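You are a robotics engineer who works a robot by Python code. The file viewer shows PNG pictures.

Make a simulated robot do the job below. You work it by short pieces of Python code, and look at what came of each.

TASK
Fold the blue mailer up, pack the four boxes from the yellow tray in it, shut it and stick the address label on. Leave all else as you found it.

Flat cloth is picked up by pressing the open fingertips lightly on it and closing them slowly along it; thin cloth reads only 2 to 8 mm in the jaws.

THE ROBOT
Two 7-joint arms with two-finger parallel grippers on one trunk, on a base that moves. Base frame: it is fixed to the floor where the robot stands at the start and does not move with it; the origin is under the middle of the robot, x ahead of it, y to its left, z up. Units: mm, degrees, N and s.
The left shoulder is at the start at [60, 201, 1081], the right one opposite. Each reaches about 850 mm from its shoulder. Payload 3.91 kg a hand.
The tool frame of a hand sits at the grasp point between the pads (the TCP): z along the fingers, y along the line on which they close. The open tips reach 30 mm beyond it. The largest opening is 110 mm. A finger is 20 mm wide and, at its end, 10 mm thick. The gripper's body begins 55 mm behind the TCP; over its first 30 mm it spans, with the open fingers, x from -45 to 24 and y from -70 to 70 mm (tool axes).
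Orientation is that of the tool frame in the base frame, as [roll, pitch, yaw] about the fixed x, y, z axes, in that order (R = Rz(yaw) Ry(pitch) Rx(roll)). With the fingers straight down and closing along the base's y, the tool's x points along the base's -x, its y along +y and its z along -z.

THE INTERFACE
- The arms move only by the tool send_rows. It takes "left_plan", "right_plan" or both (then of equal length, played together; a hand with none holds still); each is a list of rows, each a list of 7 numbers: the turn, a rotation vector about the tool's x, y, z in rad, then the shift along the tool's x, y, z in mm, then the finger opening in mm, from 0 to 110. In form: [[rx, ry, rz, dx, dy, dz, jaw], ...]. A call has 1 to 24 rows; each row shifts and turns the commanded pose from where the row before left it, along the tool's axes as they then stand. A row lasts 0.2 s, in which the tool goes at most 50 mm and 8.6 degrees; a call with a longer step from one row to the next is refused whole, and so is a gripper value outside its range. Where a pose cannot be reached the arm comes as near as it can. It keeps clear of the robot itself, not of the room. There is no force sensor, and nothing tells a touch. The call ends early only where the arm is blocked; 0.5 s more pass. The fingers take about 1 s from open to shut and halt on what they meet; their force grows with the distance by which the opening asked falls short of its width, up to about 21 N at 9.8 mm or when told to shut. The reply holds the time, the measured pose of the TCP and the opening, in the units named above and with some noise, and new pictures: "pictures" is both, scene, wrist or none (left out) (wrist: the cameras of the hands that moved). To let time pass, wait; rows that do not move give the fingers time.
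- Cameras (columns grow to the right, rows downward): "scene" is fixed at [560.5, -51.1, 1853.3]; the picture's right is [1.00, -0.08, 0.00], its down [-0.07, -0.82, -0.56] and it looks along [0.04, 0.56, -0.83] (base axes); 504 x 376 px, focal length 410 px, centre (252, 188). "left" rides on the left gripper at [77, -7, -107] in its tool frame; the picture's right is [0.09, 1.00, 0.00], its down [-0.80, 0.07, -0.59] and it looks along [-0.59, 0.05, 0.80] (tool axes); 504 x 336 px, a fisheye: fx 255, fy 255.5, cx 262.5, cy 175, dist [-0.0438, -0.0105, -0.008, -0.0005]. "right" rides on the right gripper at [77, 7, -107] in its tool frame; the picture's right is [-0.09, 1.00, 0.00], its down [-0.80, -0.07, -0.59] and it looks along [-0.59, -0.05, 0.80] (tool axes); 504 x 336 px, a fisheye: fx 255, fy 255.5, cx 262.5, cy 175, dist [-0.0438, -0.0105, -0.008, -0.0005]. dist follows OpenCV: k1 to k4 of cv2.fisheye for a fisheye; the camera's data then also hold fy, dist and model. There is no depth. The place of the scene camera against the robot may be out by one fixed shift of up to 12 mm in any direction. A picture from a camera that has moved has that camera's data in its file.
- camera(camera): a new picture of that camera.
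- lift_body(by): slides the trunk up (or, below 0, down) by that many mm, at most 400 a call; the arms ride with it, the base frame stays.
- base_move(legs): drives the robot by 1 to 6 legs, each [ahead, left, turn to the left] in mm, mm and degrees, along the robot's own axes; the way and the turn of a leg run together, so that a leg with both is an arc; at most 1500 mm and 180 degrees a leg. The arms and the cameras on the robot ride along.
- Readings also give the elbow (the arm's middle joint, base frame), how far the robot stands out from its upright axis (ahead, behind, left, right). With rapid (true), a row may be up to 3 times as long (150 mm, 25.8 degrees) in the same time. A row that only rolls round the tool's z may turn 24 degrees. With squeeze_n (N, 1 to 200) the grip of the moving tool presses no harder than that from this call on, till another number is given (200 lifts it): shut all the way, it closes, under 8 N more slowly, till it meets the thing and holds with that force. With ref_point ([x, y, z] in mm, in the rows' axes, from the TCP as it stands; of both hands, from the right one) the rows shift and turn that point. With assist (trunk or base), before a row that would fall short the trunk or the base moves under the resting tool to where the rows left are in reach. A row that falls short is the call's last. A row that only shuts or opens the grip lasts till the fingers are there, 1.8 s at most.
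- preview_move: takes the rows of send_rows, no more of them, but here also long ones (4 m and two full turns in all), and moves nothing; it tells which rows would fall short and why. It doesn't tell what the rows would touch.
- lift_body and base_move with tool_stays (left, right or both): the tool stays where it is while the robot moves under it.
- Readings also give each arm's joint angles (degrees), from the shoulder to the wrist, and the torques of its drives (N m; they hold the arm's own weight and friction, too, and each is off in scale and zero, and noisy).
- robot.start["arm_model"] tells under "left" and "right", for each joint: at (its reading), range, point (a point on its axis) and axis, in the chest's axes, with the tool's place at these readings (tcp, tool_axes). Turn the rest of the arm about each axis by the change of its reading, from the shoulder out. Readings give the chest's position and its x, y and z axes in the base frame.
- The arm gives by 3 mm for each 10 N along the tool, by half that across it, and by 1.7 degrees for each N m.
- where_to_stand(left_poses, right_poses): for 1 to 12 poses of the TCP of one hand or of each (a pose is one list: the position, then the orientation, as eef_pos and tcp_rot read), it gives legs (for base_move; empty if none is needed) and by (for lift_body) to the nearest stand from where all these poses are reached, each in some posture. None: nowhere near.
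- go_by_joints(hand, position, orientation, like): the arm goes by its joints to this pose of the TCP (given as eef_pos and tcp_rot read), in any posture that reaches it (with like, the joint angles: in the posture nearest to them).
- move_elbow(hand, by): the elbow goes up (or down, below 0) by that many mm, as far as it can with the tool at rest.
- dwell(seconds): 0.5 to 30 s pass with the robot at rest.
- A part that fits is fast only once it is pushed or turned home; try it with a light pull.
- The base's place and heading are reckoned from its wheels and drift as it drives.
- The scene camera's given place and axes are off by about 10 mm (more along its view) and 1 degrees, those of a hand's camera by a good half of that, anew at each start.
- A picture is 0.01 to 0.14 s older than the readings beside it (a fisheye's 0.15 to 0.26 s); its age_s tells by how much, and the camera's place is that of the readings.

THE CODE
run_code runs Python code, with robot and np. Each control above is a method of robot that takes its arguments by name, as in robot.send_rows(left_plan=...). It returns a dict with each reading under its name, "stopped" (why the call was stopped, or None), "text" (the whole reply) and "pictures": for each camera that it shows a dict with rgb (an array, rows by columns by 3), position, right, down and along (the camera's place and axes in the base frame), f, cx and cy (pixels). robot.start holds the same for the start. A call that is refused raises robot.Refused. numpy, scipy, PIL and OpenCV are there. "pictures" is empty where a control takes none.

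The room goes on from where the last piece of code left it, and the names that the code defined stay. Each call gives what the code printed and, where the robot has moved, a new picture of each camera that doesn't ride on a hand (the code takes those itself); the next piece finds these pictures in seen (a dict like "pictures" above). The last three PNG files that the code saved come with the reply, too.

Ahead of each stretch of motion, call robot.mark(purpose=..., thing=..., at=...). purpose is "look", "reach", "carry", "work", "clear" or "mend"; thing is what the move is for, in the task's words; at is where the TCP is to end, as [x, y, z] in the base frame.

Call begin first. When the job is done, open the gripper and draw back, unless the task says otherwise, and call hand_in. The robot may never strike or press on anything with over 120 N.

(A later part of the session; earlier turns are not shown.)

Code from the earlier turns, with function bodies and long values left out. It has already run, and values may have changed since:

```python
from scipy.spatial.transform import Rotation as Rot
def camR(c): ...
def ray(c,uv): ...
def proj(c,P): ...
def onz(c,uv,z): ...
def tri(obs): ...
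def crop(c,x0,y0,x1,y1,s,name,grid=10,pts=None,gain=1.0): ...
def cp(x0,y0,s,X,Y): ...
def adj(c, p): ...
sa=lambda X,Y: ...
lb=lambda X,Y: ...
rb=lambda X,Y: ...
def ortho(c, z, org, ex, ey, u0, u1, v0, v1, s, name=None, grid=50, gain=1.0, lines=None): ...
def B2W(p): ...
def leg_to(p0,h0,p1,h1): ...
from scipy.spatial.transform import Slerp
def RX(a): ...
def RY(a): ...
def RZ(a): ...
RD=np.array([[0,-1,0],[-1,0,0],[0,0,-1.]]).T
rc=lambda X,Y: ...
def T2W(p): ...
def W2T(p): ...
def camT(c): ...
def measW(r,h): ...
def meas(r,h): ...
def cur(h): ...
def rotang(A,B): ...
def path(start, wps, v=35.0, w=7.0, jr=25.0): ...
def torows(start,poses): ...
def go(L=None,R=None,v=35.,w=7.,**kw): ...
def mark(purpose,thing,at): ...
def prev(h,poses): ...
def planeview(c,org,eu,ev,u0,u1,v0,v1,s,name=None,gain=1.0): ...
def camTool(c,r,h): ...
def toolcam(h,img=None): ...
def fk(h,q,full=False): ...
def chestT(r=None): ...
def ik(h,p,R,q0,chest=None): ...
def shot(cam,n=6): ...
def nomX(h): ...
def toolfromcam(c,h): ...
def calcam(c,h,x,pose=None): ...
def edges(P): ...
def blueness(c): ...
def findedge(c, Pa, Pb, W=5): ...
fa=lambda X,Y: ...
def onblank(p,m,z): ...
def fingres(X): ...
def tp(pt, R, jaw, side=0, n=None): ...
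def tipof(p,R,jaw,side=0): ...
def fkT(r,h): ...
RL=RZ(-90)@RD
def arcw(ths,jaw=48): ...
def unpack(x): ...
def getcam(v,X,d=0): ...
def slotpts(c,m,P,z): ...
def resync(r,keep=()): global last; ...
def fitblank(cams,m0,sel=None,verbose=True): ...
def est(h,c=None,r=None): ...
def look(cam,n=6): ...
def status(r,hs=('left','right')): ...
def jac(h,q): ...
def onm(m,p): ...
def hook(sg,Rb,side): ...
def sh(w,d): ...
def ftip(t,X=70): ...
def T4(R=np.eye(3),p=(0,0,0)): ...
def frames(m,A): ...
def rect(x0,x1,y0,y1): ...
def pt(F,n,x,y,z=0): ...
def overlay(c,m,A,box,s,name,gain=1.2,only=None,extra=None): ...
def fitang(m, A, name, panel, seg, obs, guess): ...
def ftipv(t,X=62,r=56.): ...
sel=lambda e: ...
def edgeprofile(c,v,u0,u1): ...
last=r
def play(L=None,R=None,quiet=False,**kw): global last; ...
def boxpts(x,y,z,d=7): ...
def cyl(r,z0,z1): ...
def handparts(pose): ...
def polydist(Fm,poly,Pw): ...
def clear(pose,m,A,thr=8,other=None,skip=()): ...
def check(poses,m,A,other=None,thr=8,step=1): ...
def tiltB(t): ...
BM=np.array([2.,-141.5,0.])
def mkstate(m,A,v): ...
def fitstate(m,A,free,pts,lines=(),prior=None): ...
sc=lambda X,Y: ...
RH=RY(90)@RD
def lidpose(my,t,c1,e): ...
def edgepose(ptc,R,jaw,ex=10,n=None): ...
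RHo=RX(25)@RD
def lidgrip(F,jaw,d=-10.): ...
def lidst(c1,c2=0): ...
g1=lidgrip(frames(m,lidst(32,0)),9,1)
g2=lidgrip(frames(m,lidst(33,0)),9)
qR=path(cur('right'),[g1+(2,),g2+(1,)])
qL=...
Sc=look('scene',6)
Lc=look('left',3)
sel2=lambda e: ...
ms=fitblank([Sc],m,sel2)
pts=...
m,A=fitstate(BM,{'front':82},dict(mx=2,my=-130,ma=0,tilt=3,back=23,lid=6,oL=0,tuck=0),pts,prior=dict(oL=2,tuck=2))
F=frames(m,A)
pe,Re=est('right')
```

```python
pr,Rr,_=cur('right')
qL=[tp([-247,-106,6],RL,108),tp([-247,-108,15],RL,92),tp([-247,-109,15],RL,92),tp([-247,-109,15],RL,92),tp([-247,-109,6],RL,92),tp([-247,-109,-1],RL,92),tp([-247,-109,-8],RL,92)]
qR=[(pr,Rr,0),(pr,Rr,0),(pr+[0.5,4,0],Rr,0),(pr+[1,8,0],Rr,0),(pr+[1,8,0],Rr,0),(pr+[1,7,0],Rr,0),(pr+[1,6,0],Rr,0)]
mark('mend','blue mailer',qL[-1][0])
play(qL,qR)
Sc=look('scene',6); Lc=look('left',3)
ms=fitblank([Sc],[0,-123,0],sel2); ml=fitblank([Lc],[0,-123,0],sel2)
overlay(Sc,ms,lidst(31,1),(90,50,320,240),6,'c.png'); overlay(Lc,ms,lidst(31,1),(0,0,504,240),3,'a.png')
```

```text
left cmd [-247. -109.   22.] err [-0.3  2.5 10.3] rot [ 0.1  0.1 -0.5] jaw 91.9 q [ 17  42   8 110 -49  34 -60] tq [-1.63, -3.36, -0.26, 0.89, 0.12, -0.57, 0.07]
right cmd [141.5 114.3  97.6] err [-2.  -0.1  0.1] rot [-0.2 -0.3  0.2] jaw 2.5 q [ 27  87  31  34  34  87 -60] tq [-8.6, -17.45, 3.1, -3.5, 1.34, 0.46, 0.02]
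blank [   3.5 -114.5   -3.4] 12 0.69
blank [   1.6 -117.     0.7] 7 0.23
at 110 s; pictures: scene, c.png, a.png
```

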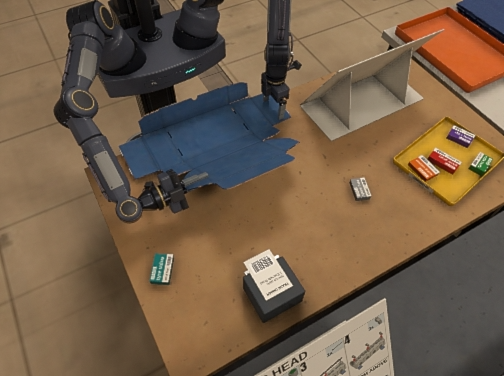

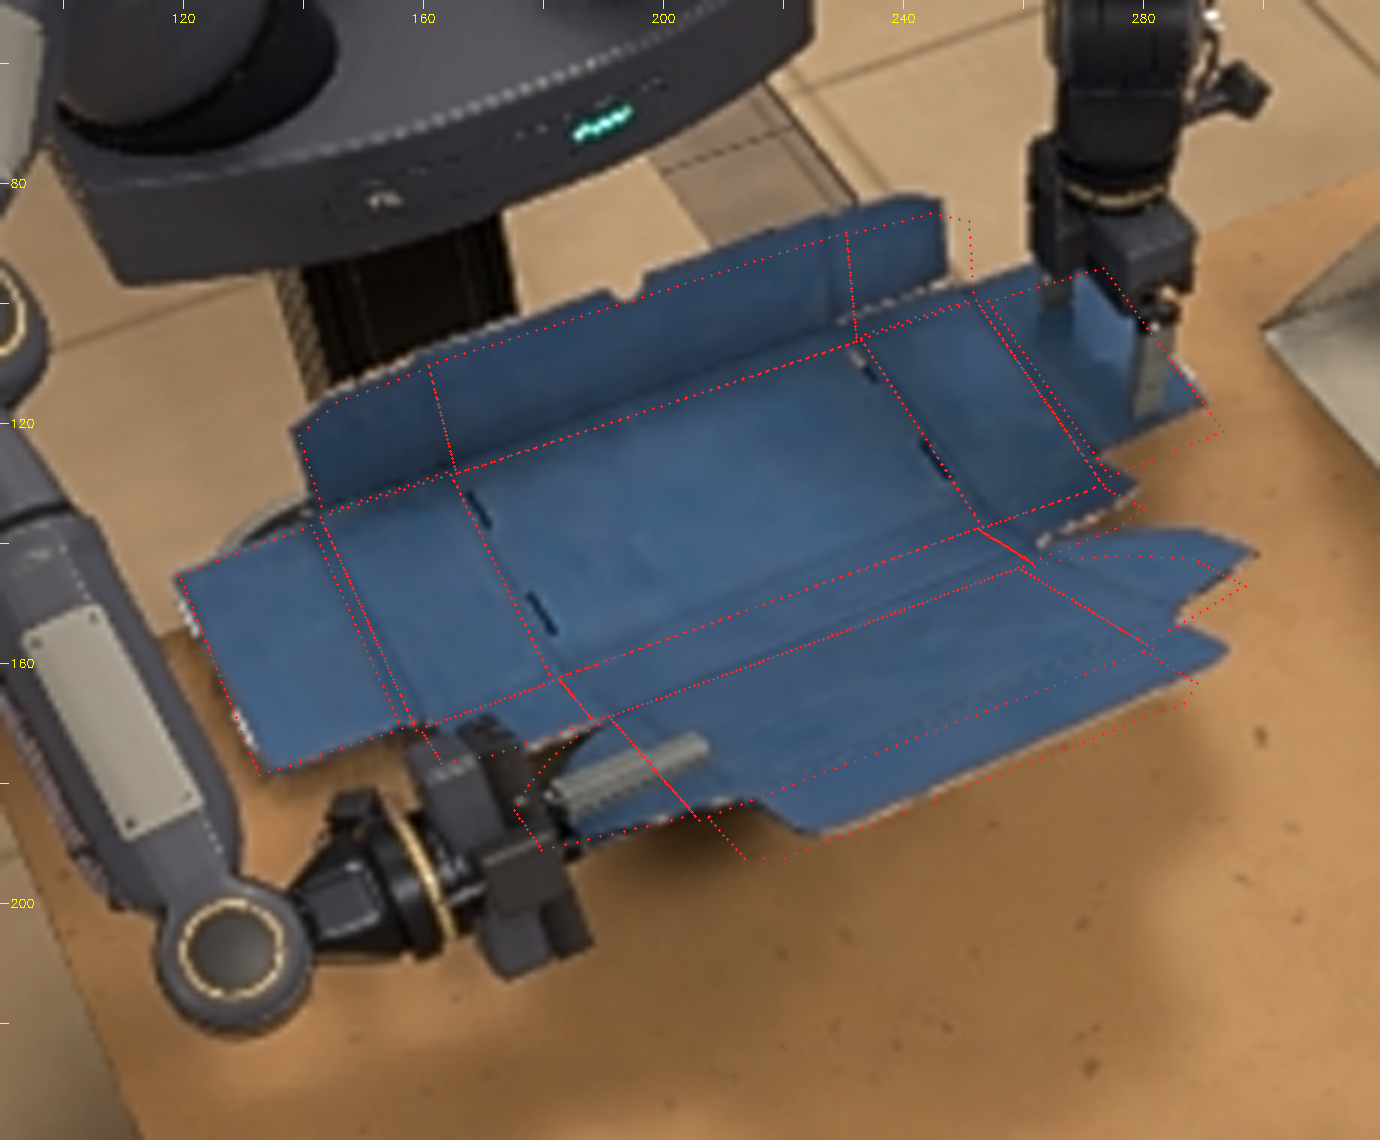

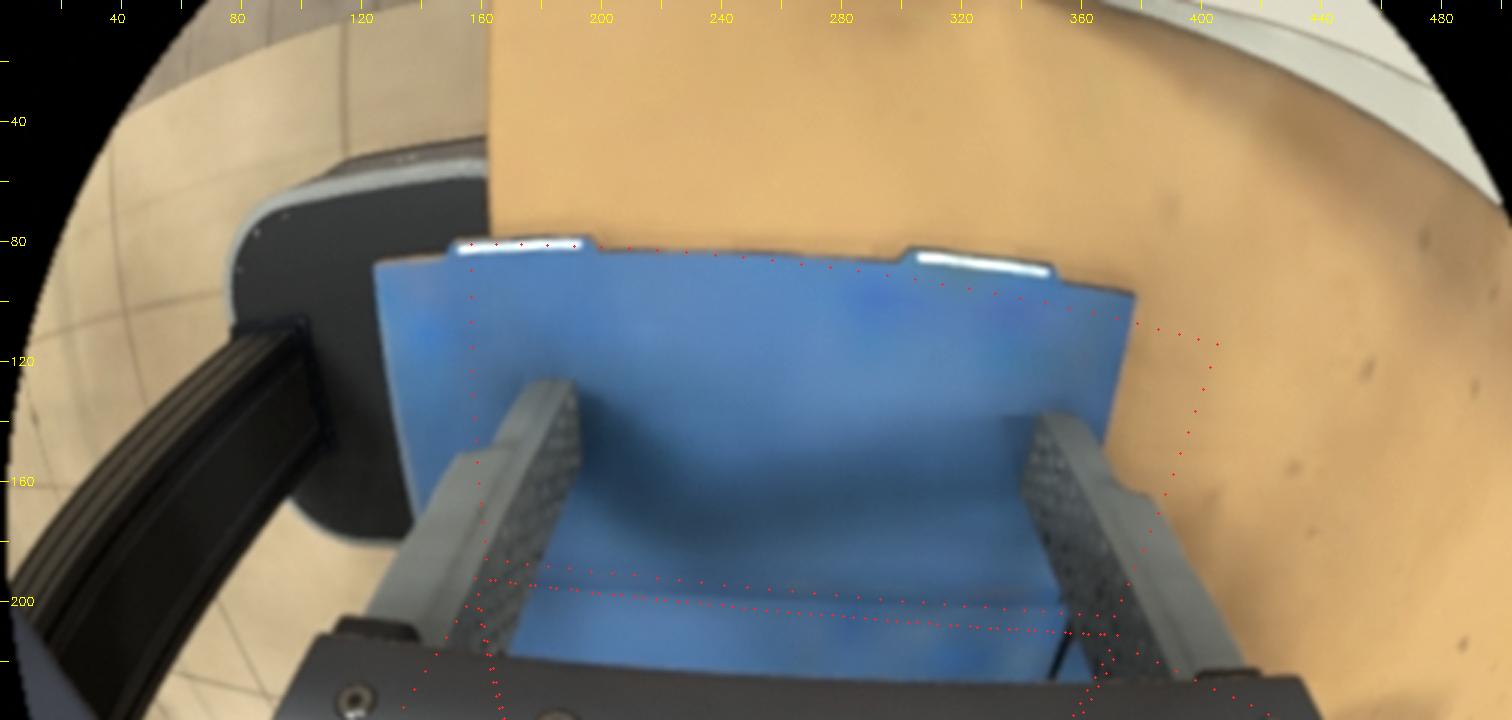

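```python
def mkstate(m,A,v):
    m=np.array(m,float); A=dict(A)
    for k,a in v.items():
        if k in('mx','my','ma'): m[('mx','my','ma').index(k)]=a
        elif k=='tilt': A['B']=tiltB(a)
        elif k not in('mz','roll','pitch'): A[k]=a
    if 'mz' in v:
        c0=np.array([m[0],m[1],0]); A['B']=T4(p=c0+[0,0,v['mz']])@T4(RY(v.get('roll',0))@RX(v.get('pitch',0)))@T4(p=-c0)
    return m,A
pts=[(Sc,sc(1258,553),'dL',(67.6,129)),(Sc,sc(1198,527),'dL',(67.6,73)),(Sc,sc(1173,620),'dL',(0,153)),(Sc,sc(1229,649),'tuck',(-112,55)),(Sc,sc(818,833),'tuck',(98,69)),(Sc,sc(1137,484),'eBL',(77,58)),
(Sc,sc(173,576),'iR',(76,-75)),(Sc,sc(263,772),'iR',(76,75)),(Sc,sc(479,510),'base',(121.2,-42.7)),(Sc,sc(541,614),'base',(121.2,42.7)),(Sc,sc(861,365),'base',(-121.2,-42.7)),(Sc,sc(935,461),'base',(-121.2,42.7)),(Sc,sc(1208,404),'iL',(76,75)),
(Sc,sc(291,430),'eFR',(77,58)),(Sc,sc(941,202),'eFL',(77,58)),(Sc,sc(627,283),'front',(0,76.3)),
(Lc,rc(374,262),'iL',(76,-75)),(Lc,rc(1135,294),'iL',(76,75))]
m,A=fitstate(BM,{'front':82},dict(mx=2,my=-123,ma=0,mz=4,roll=0,pitch=0,back=27,lid=3,oL=-2,iL=2,front=82),pts,prior=dict(oL=3,iL=4,pitch=1))
F=frames(m,A); pe,Re=est('right'); print((np.linalg.inv(F['lid'])@np.r_[tipof(pe,Re,0),1])[:3], np.degrees(Rot.from_matrix(Re@RH.T).as_rotvec()), pt(F,'lid',0,0))
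print(pt(F,'iL',40,76),pt(F,'iL',40,-76),pt(F,'base',127,81),pt(F,'base',-127,81))
overlay(Sc,m,A,(90,50,320,240),6,'c.png')
Rc=look('right',3); overlay(Rc,m,A,(0,0,504,240),3,'a.png')
```

```text
{'mx': 3.1, 'my': -122.3, 'ma': -0.2, 'mz': 4.9, 'roll': -1.0, 'pitch': 0.8, 'back': 27.9, 'lid': 3.1, 'oL': -1.5, 'iL': 1.9, 'front': 79.6} rms 0.86 max 2.8
[107.  102.4  -3.6] [32.8 -0.3  0. ] [ 3.  25.7 45. ]
[-246.6  -45.2    2.2] [-247.2 -197.2    0.2] [130.3 -41.8  10.6] [-123.6  -40.8    6.2]
at 110 s; pictures: c.png, a.png
```

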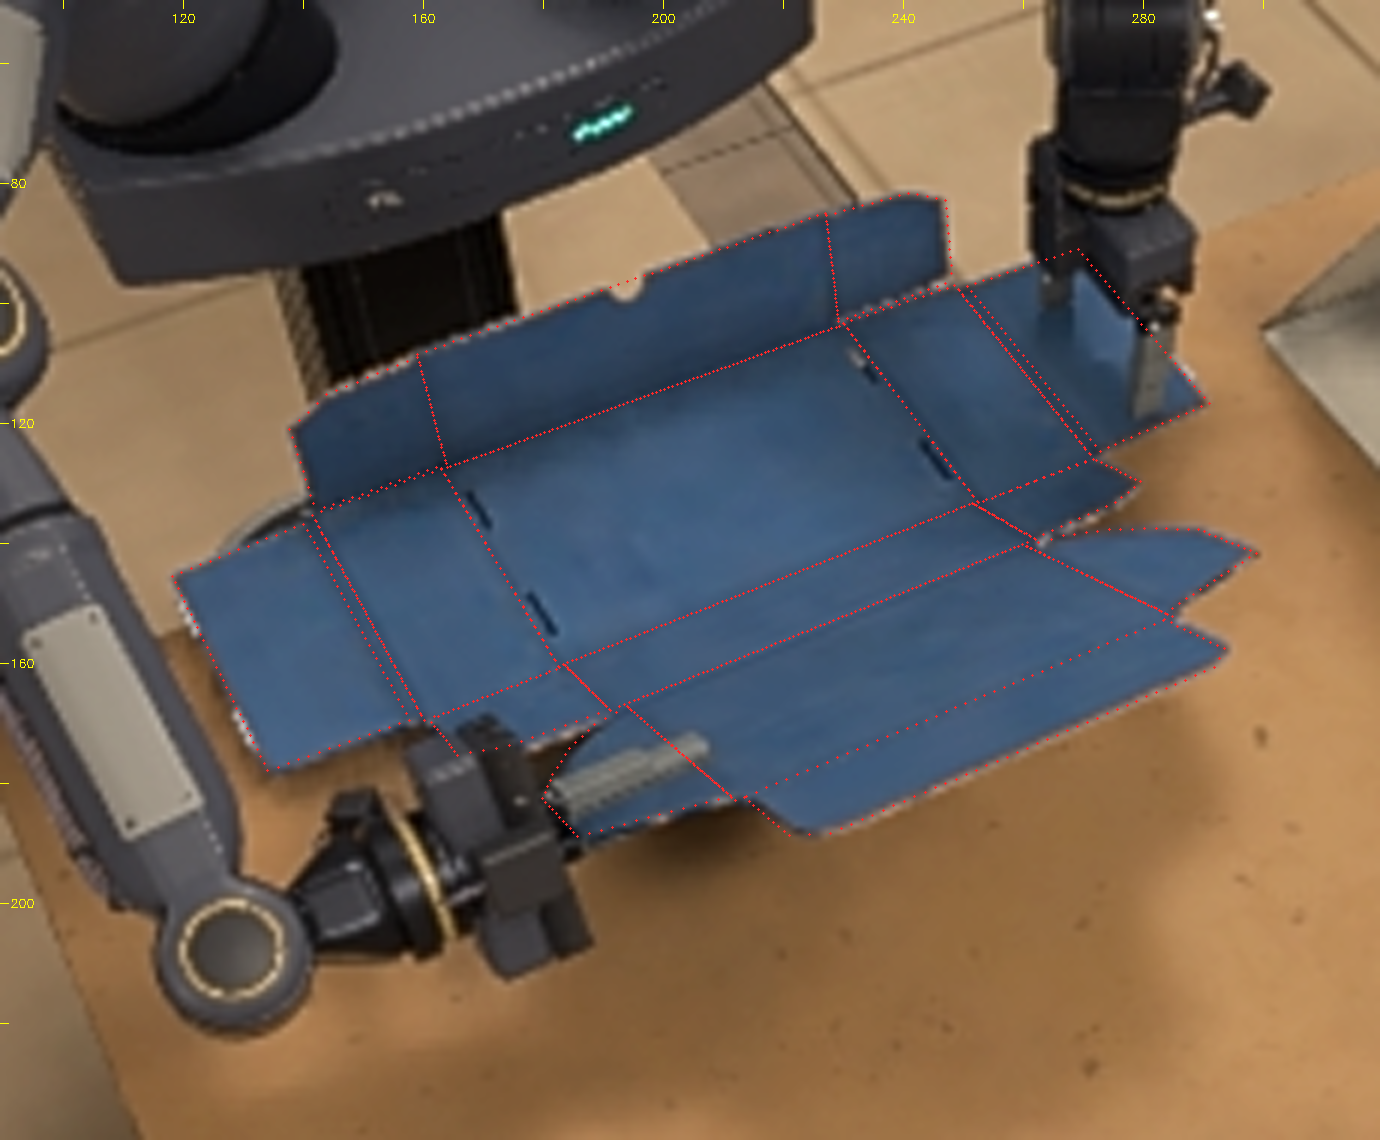

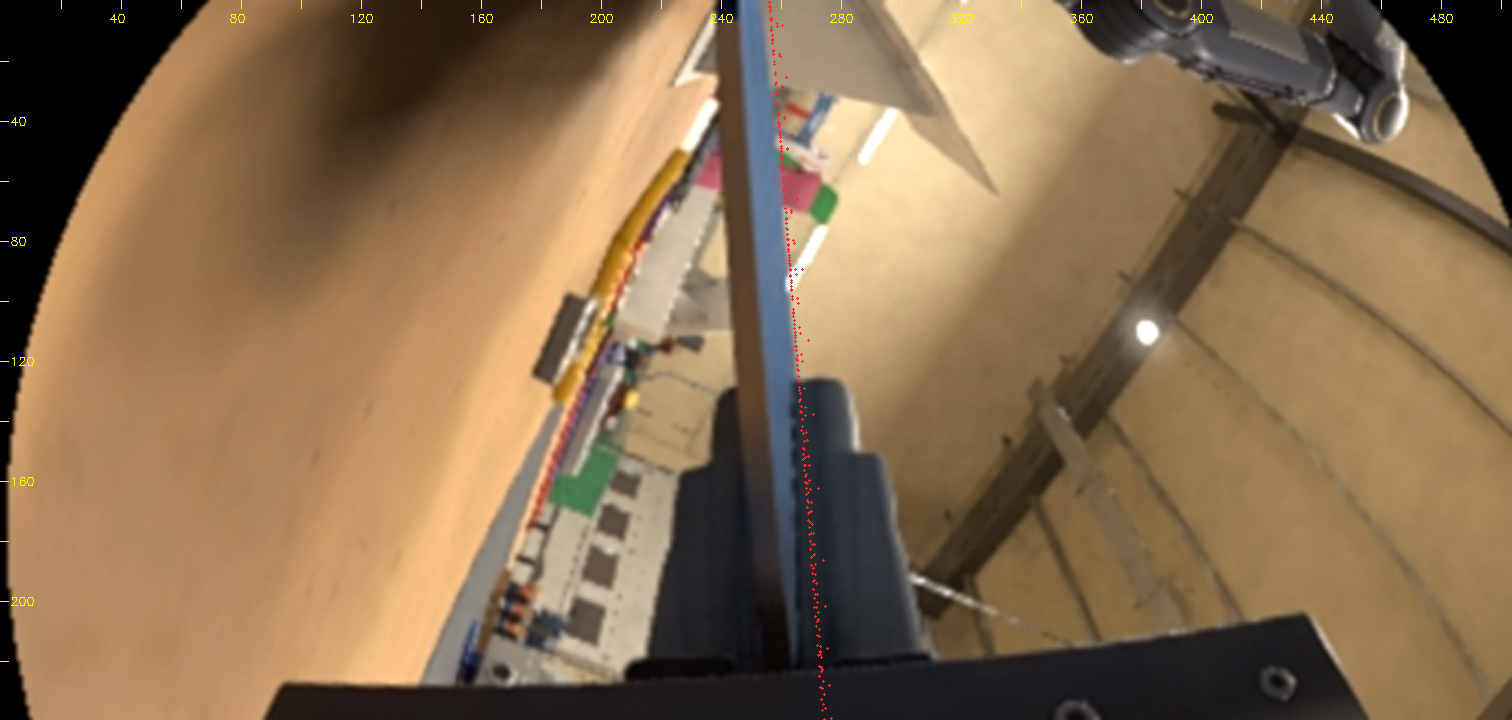

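```python
m=np.array([2.0,-122.3,0.])
def lidarc(c1,gy=102.4):
    lift=max(0,5.5*np.cos(np.radians(c1))/0.866)+0.3
    F=frames(m,dict(lidst(c1),B=T4(p=(0,0,lift)))); return tp(pt(F,'lid',109,gy,-1.3),F['lid'][:3,:3]@RH,0)
q=[lidarc(c) for c in np.arange(36,92.1,7)]
print(cur('right')[0],lidarc(31)[0]); prev('right',q)
mark('work','blue mailer back wall',q[-1][0])
play(R=q); status(last,['left'])
Sc=look('scene',4); Lc=look('left',2); Rc=look('right',2)
overlay(Sc,m,lidst(92),(90,20,320,210),6,'c.png'); overlay(Lc,m,lidst(92),(0,0,504,240),3,'a.png'); overlay(Rc,m,lidst(92),(0,0,504,240),3,'b.png')
```

```text
[141.5 114.3  97.6] [141.  112.5  99.1]
right preview: every row is in reach
right cmd [141.  -46.2 181.3] err [-0.8  1.   1.3] rot [ 0.3 -0.1  0. ] jaw 2.5 q [  52   64   48   92   27   62 -126] tq [-6.95, -12.24, 4.43, 0.04, 0.64, 1.53, 0.25]
left cmd [-247. -109.   22.] err [ 0.1  2.7 10.3] rot [ 0.1  0.1 -1.4] jaw 91.9 q [ 17  42   8 110 -49  34 -61] tq [-0.91, -4.42, -1.06, -0.06, 0.22, -0.65, 0.6]
at 112 s; pictures: scene, c.png, a.png, b.png
```

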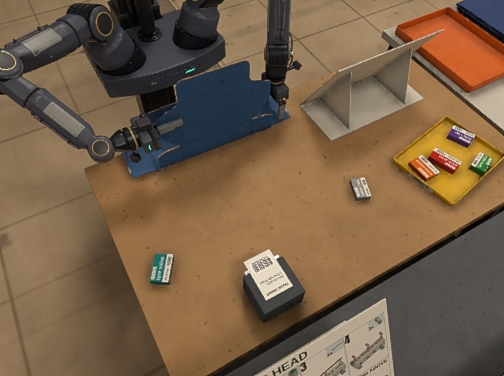

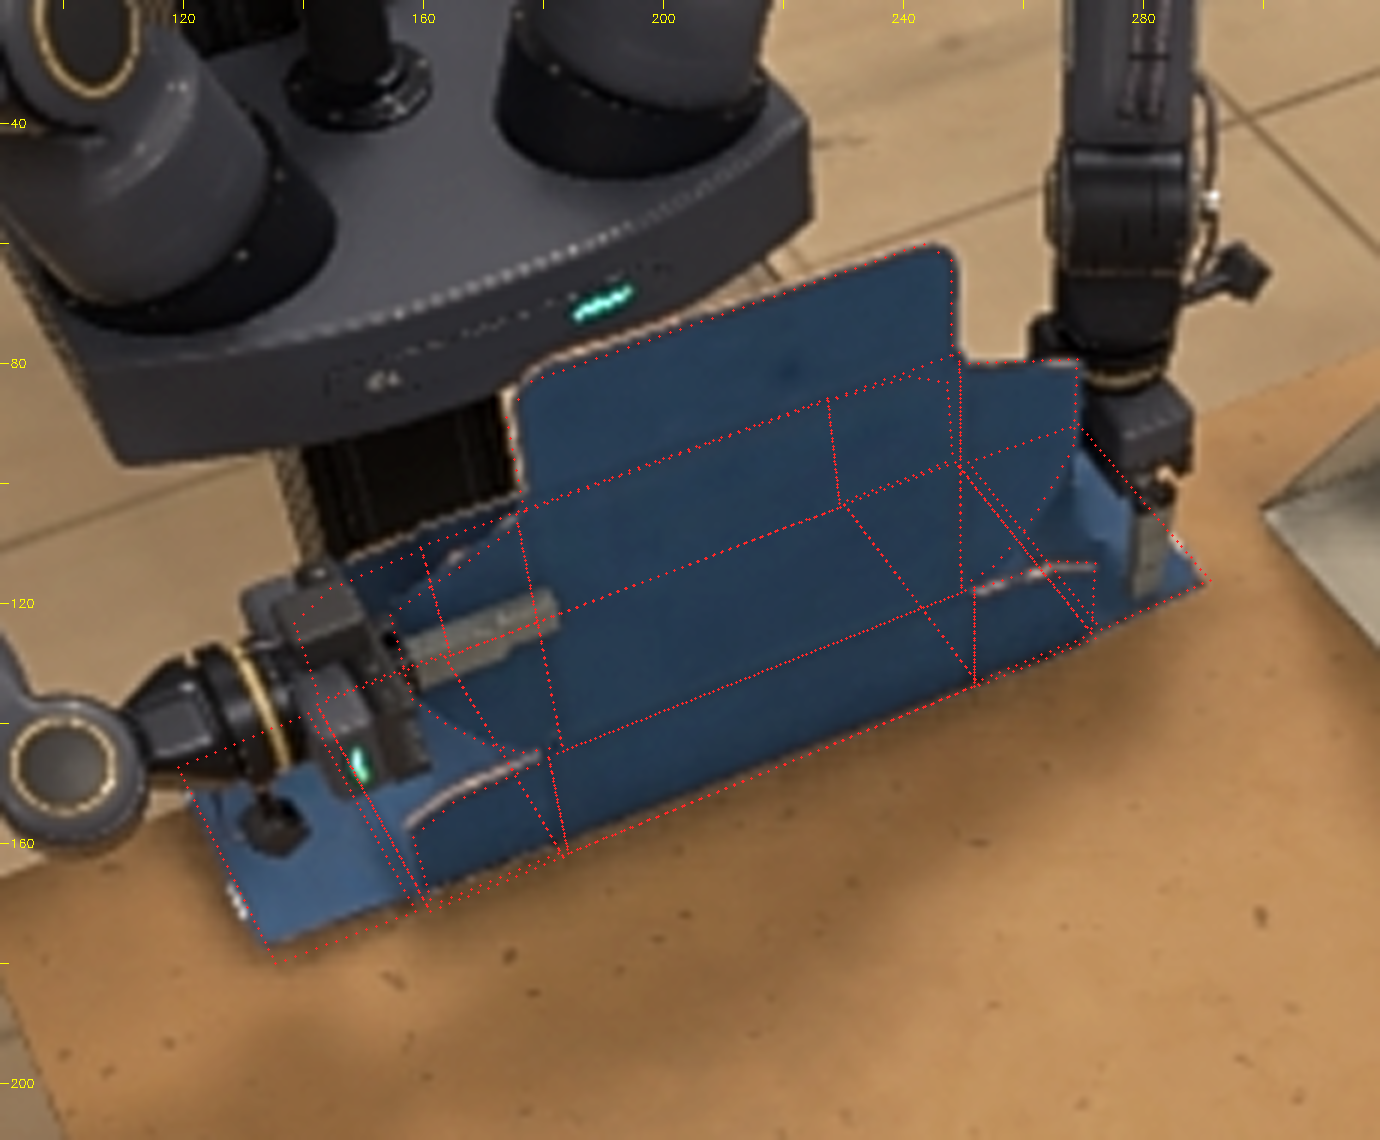

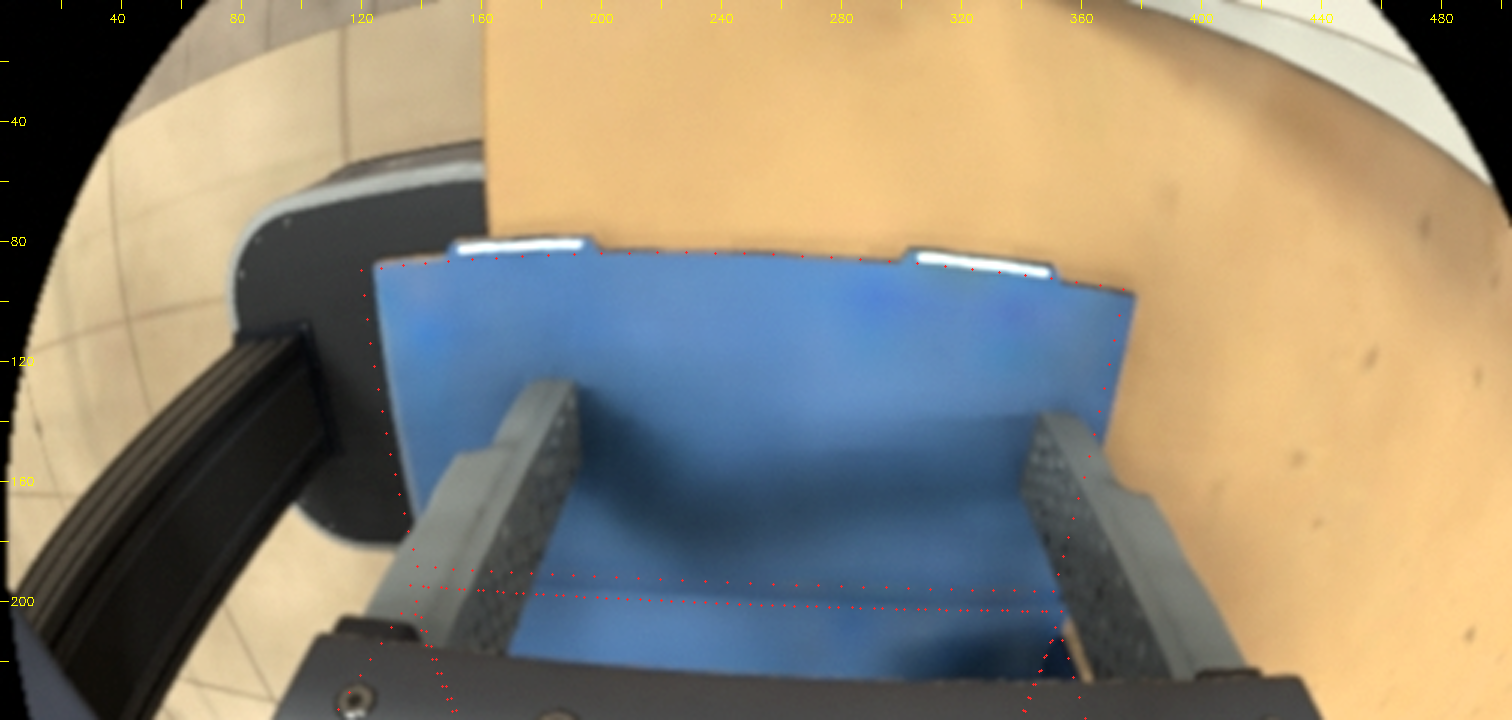

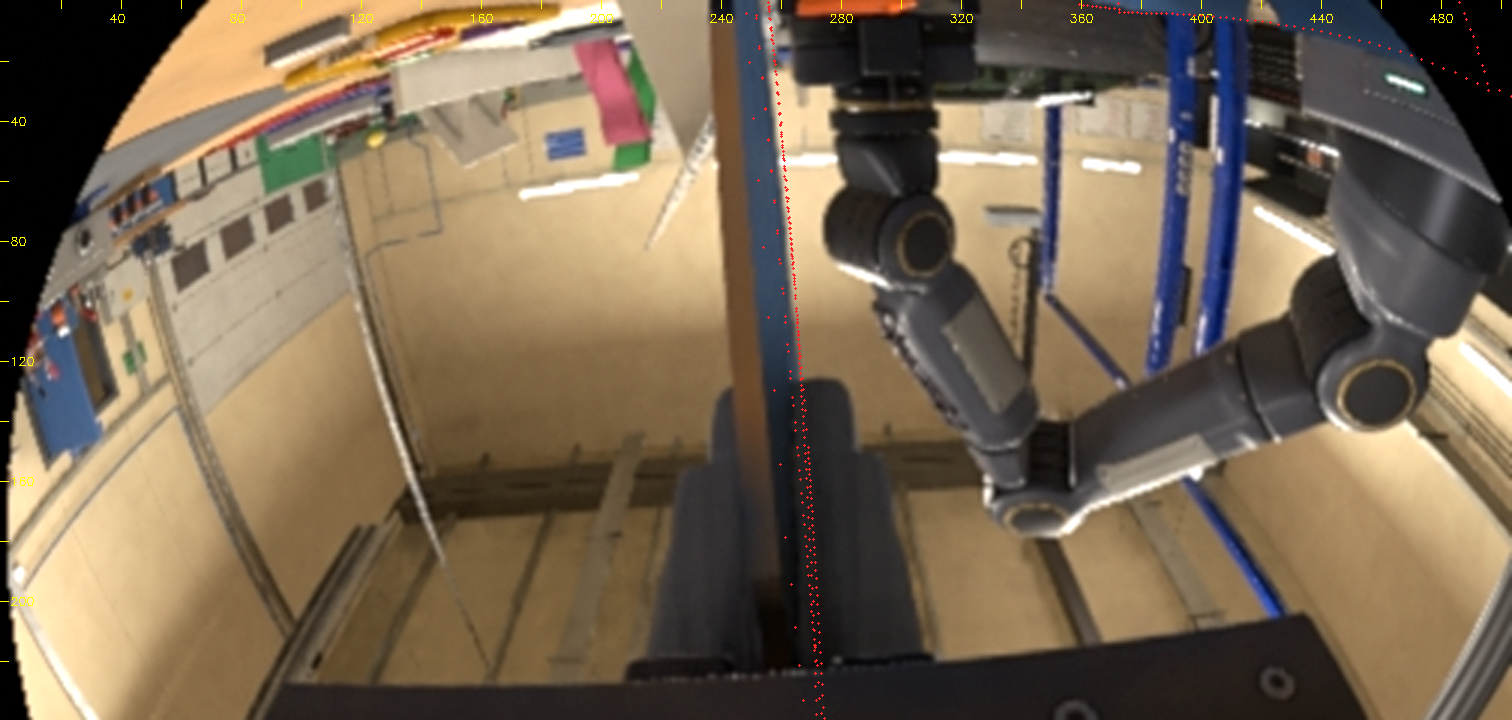

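```python
cs=[99,106,113,120,127,133,138]
q=[lidarc(c) for c in cs]; pl,Rl,jl=cur('left')
qL=[(pl,RZ(a)@Rl,jl) for a in np.linspace(0.6,1.6,len(cs))]
prev('right',q)
mark('work','blue mailer back wall',q[-1][0])
play(qL,q)
Sc=look('scene',4); Rc=look('right',2)
overlay(Sc,m,lidst(138),(60,20,320,210),5,'c.png'); overlay(Rc,m,lidst(138),(0,0,504,240),3,'b.png')
```

```text
right preview: every row is in reach
left cmd [-247. -109.   22.] err [1.1 2.4 9.9] rot [ 0.   0.2 -2.3] jaw 91.7 q [ 16  42   8 110 -48  34 -60] tq [-1.28, -4.61, -0.77, -0.19, 0.74, -0.77, 1.1]
right cmd [ 141.  -173.2  123.2] err [0.6 2.1 0.1] rot [ 0.5  0.1 -0.2] jaw 2.5 q [  78   79   60  114   -2   51 -164] tq [-4.14, -9.91, 3.46, 4.67, 0.48, 1.98, 0.26]
at 114 s; pictures: scene, c.png, b.png
```

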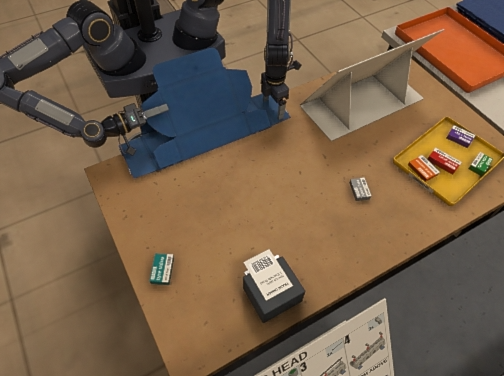

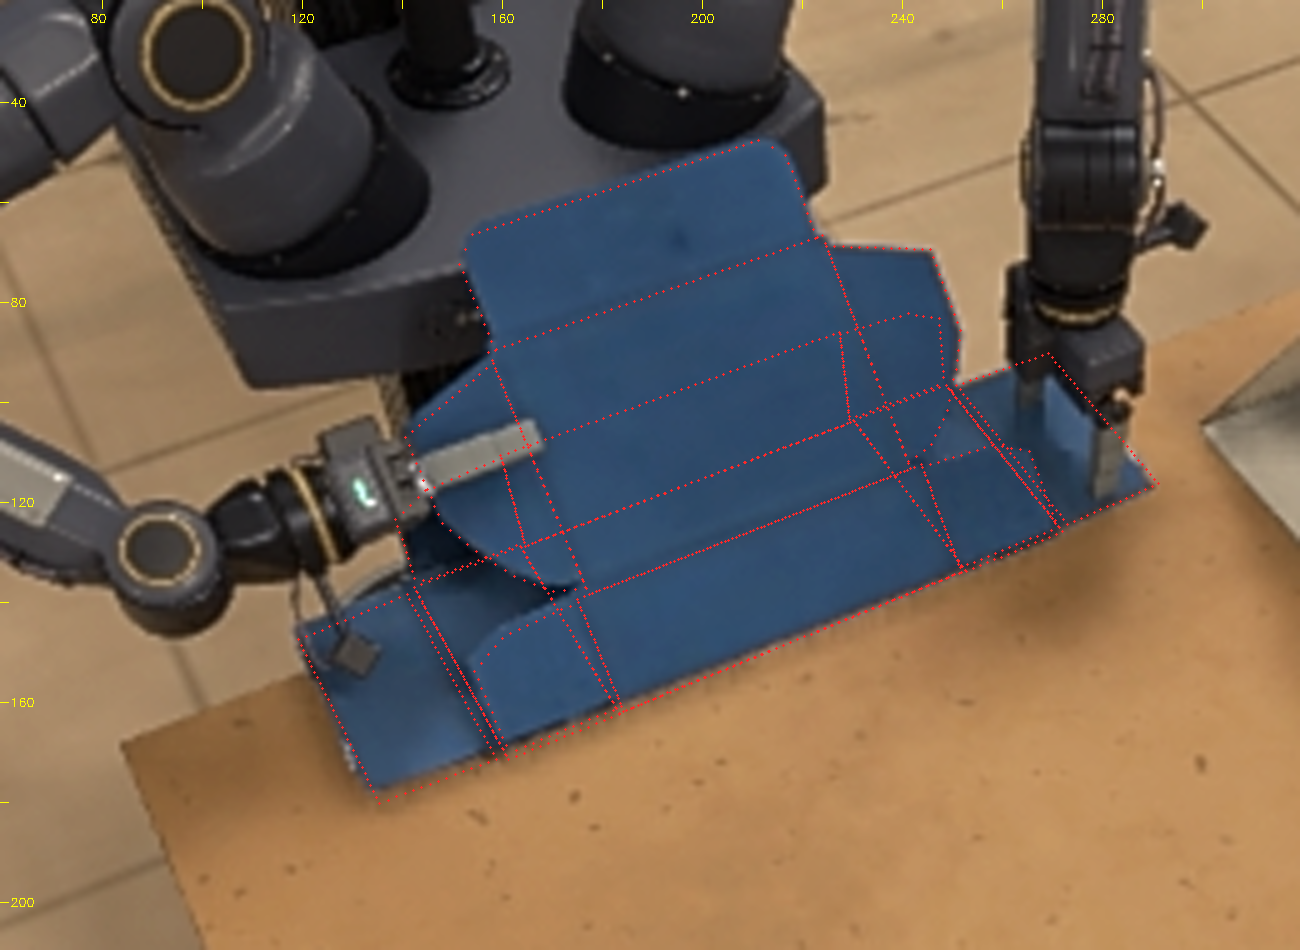

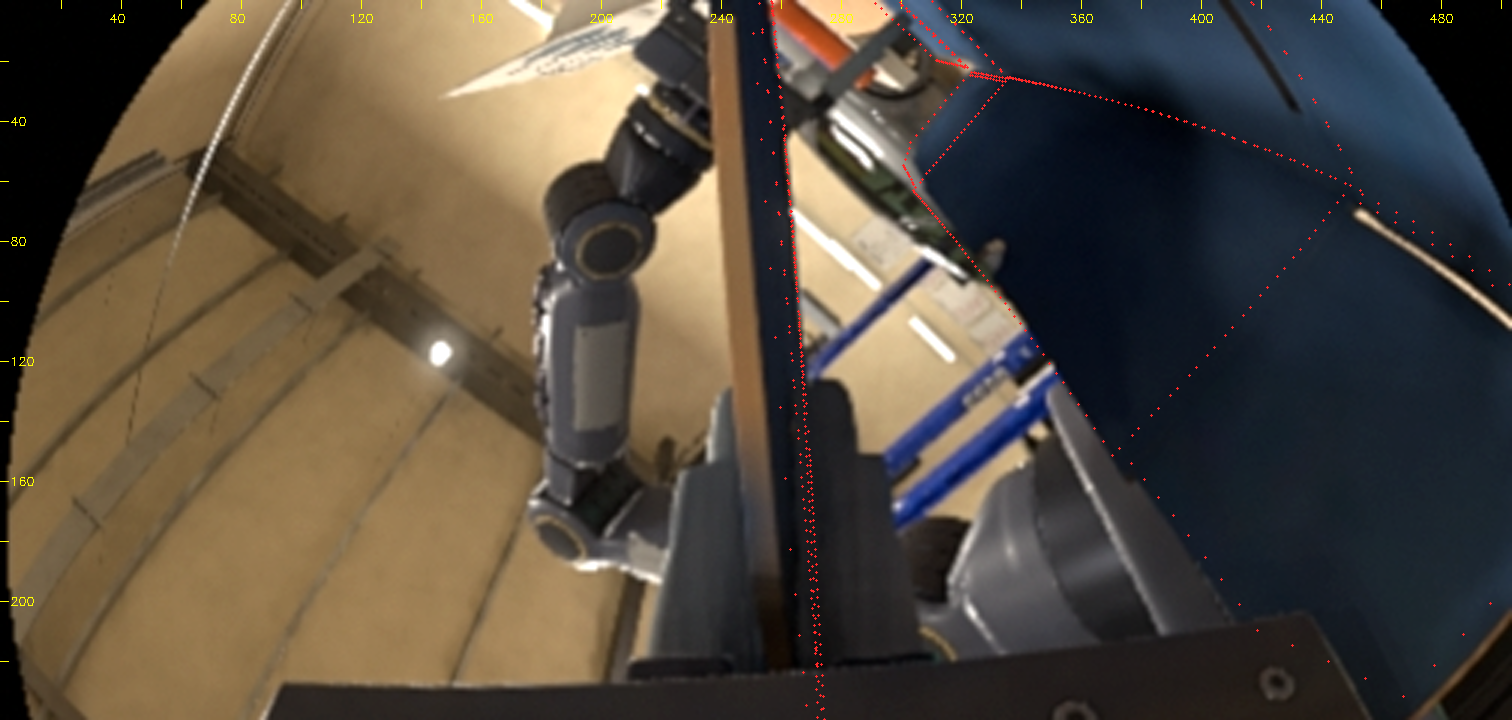

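```python
play(R=[lidarc(141)])
r=robot.dwell(seconds=14); last=r; status(r)
cs=[134,126,118,110,102,94,87,82]
q=[lidarc(c) for c in cs]; qL=[(pl,RZ(a)@Rl,jl) for a in np.linspace(1.4,0,len(cs))]
mark('work','blue mailer back wall',q[-1][0])
play(qL,q,quiet=True)
go(R=[(None,None,56,1)]); status(last,['left'])
Sc=look('scene',4); Rc=look('right',2)
overlay(Sc,m,lidst(80),(90,20,320,210),6,'c.png'); overlay(Rc,m,lidst(80),(0,0,504,240),3,'b.png')
```

```text
right cmd [ 141.  -179.4  116.2] err [0.9 1.1 0.9] rot [ 0.3  0.2 -0.4] jaw 2.5 q [  79   81   60  114   -6   51 -166] tq [-4.17, -8.92, 3.0, 5.08, 0.4, 1.81, 0.19]
left cmd [-247. -109.   22.] err [1.  2.3 9.7] rot [-0.   0.1 -2.2] jaw 91.8 q [ 17  42   8 110 -48  34 -60] tq [-0.63, -4.73, -1.44, -0.91, 0.51, -0.62, 1.04]
right cmd [ 141.  -179.4  116.2] err [1.1 0.5 0.5] rot [ 0.2  0.1 -0.4] jaw 2.5 q [  80   81   60  114   -6   50 -166] tq [-4.23, -9.31, 3.43, 4.87, 0.55, 1.48, 0.19]
right cmd [141.  -15.1 180.4] err [-0.7  1.5 -0. ] rot [ 0.1  0.1 -0.1] jaw 55.9 q [  52   72   56   85   16   62 -106] tq [-7.16, -12.59, 4.77, -0.18, 0.72, 0.54, -0.01]
left cmd [-247. -109.   22.] err [-0.2  2.7 10. ] rot [ 0.   0.2 -0.2] jaw 91.8 q [ 16  42   8 110 -49  34 -60] tq [-1.59, -4.41, -0.62, -0.17, -0.07, -0.7, 0.17]
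at 133 s; pictures: scene, c.png, b.png
```

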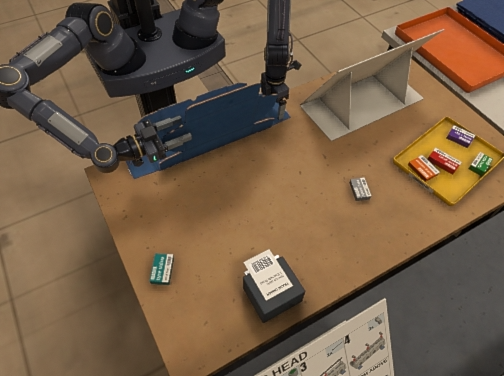

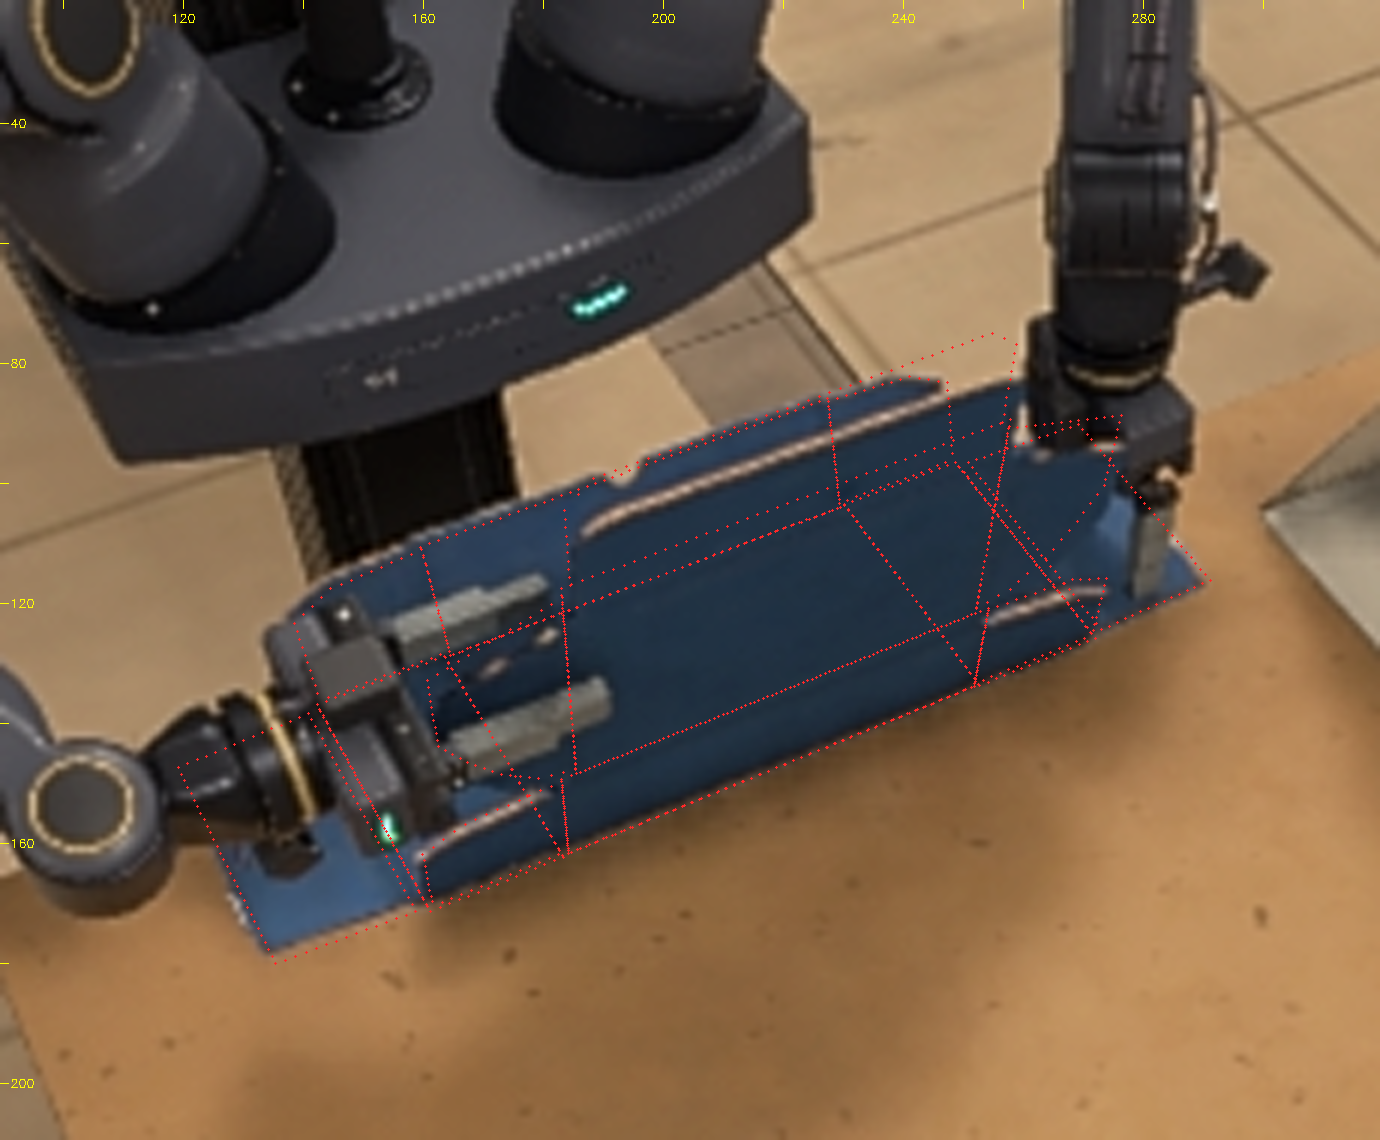

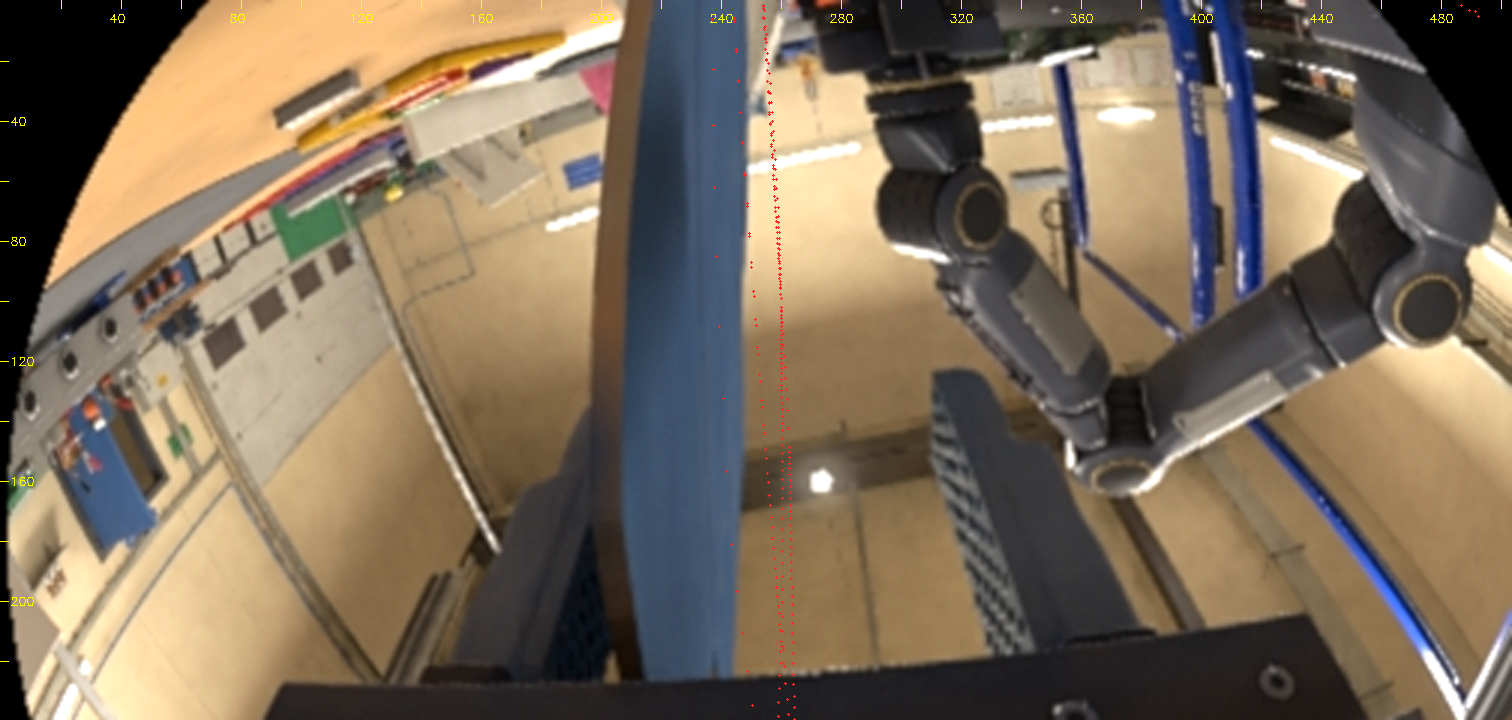

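```python
sc=lambda X,Y:cp(90,20,6,X,Y)
Lc=look('left',2)
pts=[(Sc,sc(585,531),'tuck',(112,55,-1.3)),(Sc,sc(610,513),'tuck',(98,69,-1.3)),(Sc,sc(418,858),'eBR',(77,58,-1.3)),(Sc,sc(1106,591),'eBL',(77,58,-1.3)),(Sc,sc(988,622),'eBL',(0,74.5,-1.3)),(Sc,sc(545,795),'eBR',(0,74.5,-1.3)),
(Sc,sc(268,953),'iR',(76,75)),(Sc,sc(1208,583),'iL',(76,75)),(Sc,sc(620,466),'front',(0,76.3)),(Lc,rc(374,262),'iL',(76,-75)),(Lc,rc(1135,294),'iL',(76,75))]
lines=[(Rc,rc(622,300),'dR',(67.6,73),(67.6,129)),(Rc,rc(622,500),'dR',(67.6,73),(67.6,129)),(Sc,sc(830,434),'tuck',(-90,69,-1.3),(90,69,-1.3)),(Sc,sc(800,757),'base',(-100,83,-2),(100,83,-2))]
m,A=fitstate(m,{'front':82},dict(mx=2,my=-123,ma=0,back=76,lid=0,front=82),pts,lines)
F=frames(m,A); print((np.linalg.inv(F['lid'])@np.r_[tipof(*est('right'),56,-1),1])[:3])
overlay(Sc,m,A,(90,20,320,210),6,'c.png')
```

```text
{'mx': 3.1, 'my': -124.4, 'ma': -0.7, 'back': 75.1, 'lid': 1.5, 'front': 77.2} rms 1.38 max 4.2
[105.4 106.8 -15. ]
at 133 s; pictures: c.png
```

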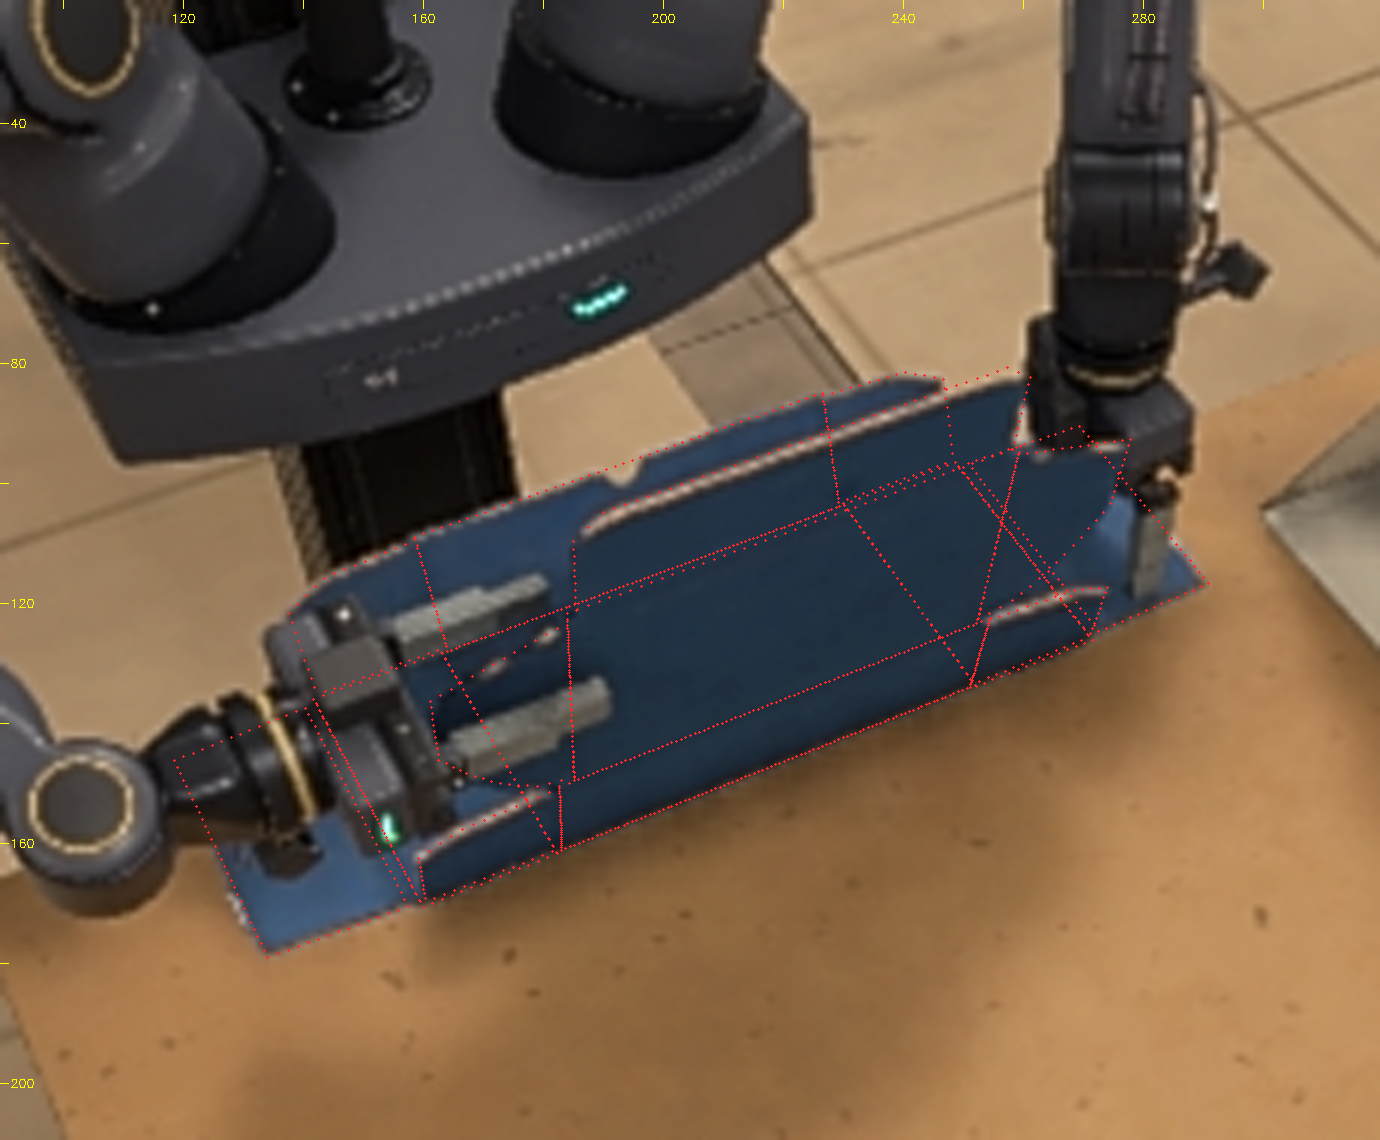

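```python
def eartip(a,sx,sy,R,r=55.,z=35.,ry=None,jaw=0):
    # sx: +1 right, -1 left; sy: +1 back, -1 front
    ar=np.radians(a); ry=np.interp(a,[-10,10,70,130],[90,85,86,94]) if ry is None else ry
    u=np.array([sx*np.cos(ar),-sy*np.sin(ar),0]); n=np.array([sx*np.sin(ar),sy*np.cos(ar),0])
    off=max(-(R@np.array([cx_,cy_,0]))@n for cx_ in(10,-10) for cy_ in(8.5,-8.5))
    return tp(onm(m,np.array([sx*124.3,sy*ry,z])+r*u+(2.6+off)*n),RZ(m[2])@R,jaw)
RE=RY(36)@RD; RE2=RX(7)@RE
def earpath(sx,sy,angs,R0_,R1_):
    return [eartip(a,sx,sy,Slerp([0,1],Rot.from_matrix([R0_,R1_]))(np.clip((a-50)/80,0,1)).as_matrix()) for a in angs]
st_=eartip(-9,1,1,RE)
p_,R_,_=cur('right')
q1=path(cur('right'),[(p_+[100,0,0],R_,50),(st_[0]+[45,22,45],st_[1],0),st_+(2,)],v=42,w=8.2)
angs=[5,22,42,62,82,102,120,134,142]
q2=earpath(1,1,angs,RE,RE2)
A0={'front':80,'back':75,'lid':1.5}
check(q1,m,A0,thr=7); print('--'); check(q2,m,[dict(A0,back=np.interp(a,[0,20,70,130],[80,87,84,70]),eBR=a) for a in angs],thr=7)
prev('right',q1+q2); print(len(q1))
```

```text
16 ['f+-eBR 1', 'f--eBR 2', 'body-dR 0']
--
0 ['f+-eBR 0', 'f--eBR 0', 'body-dR 1']
1 ['f+-eBR 2', 'f--eBR 5', 'body-dR 0']
2 ['f+-eBR 0', 'f--eBR 6', 'body-dR 2']
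3 ['f+-eBR 0', 'body-dR 6']
4 ['f+-eBR 0']
5 ['f+-eBR 0', 'f--eBR 6']
6 ['f+-eBR 0', 'f--eBR 4']
7 ['f+-eBR 0', 'f--eBR 2']
8 ['f+-eBR 0', 'f--eBR 2']
right preview: every row is in reach
17
at 133 s; pictures: scene
```

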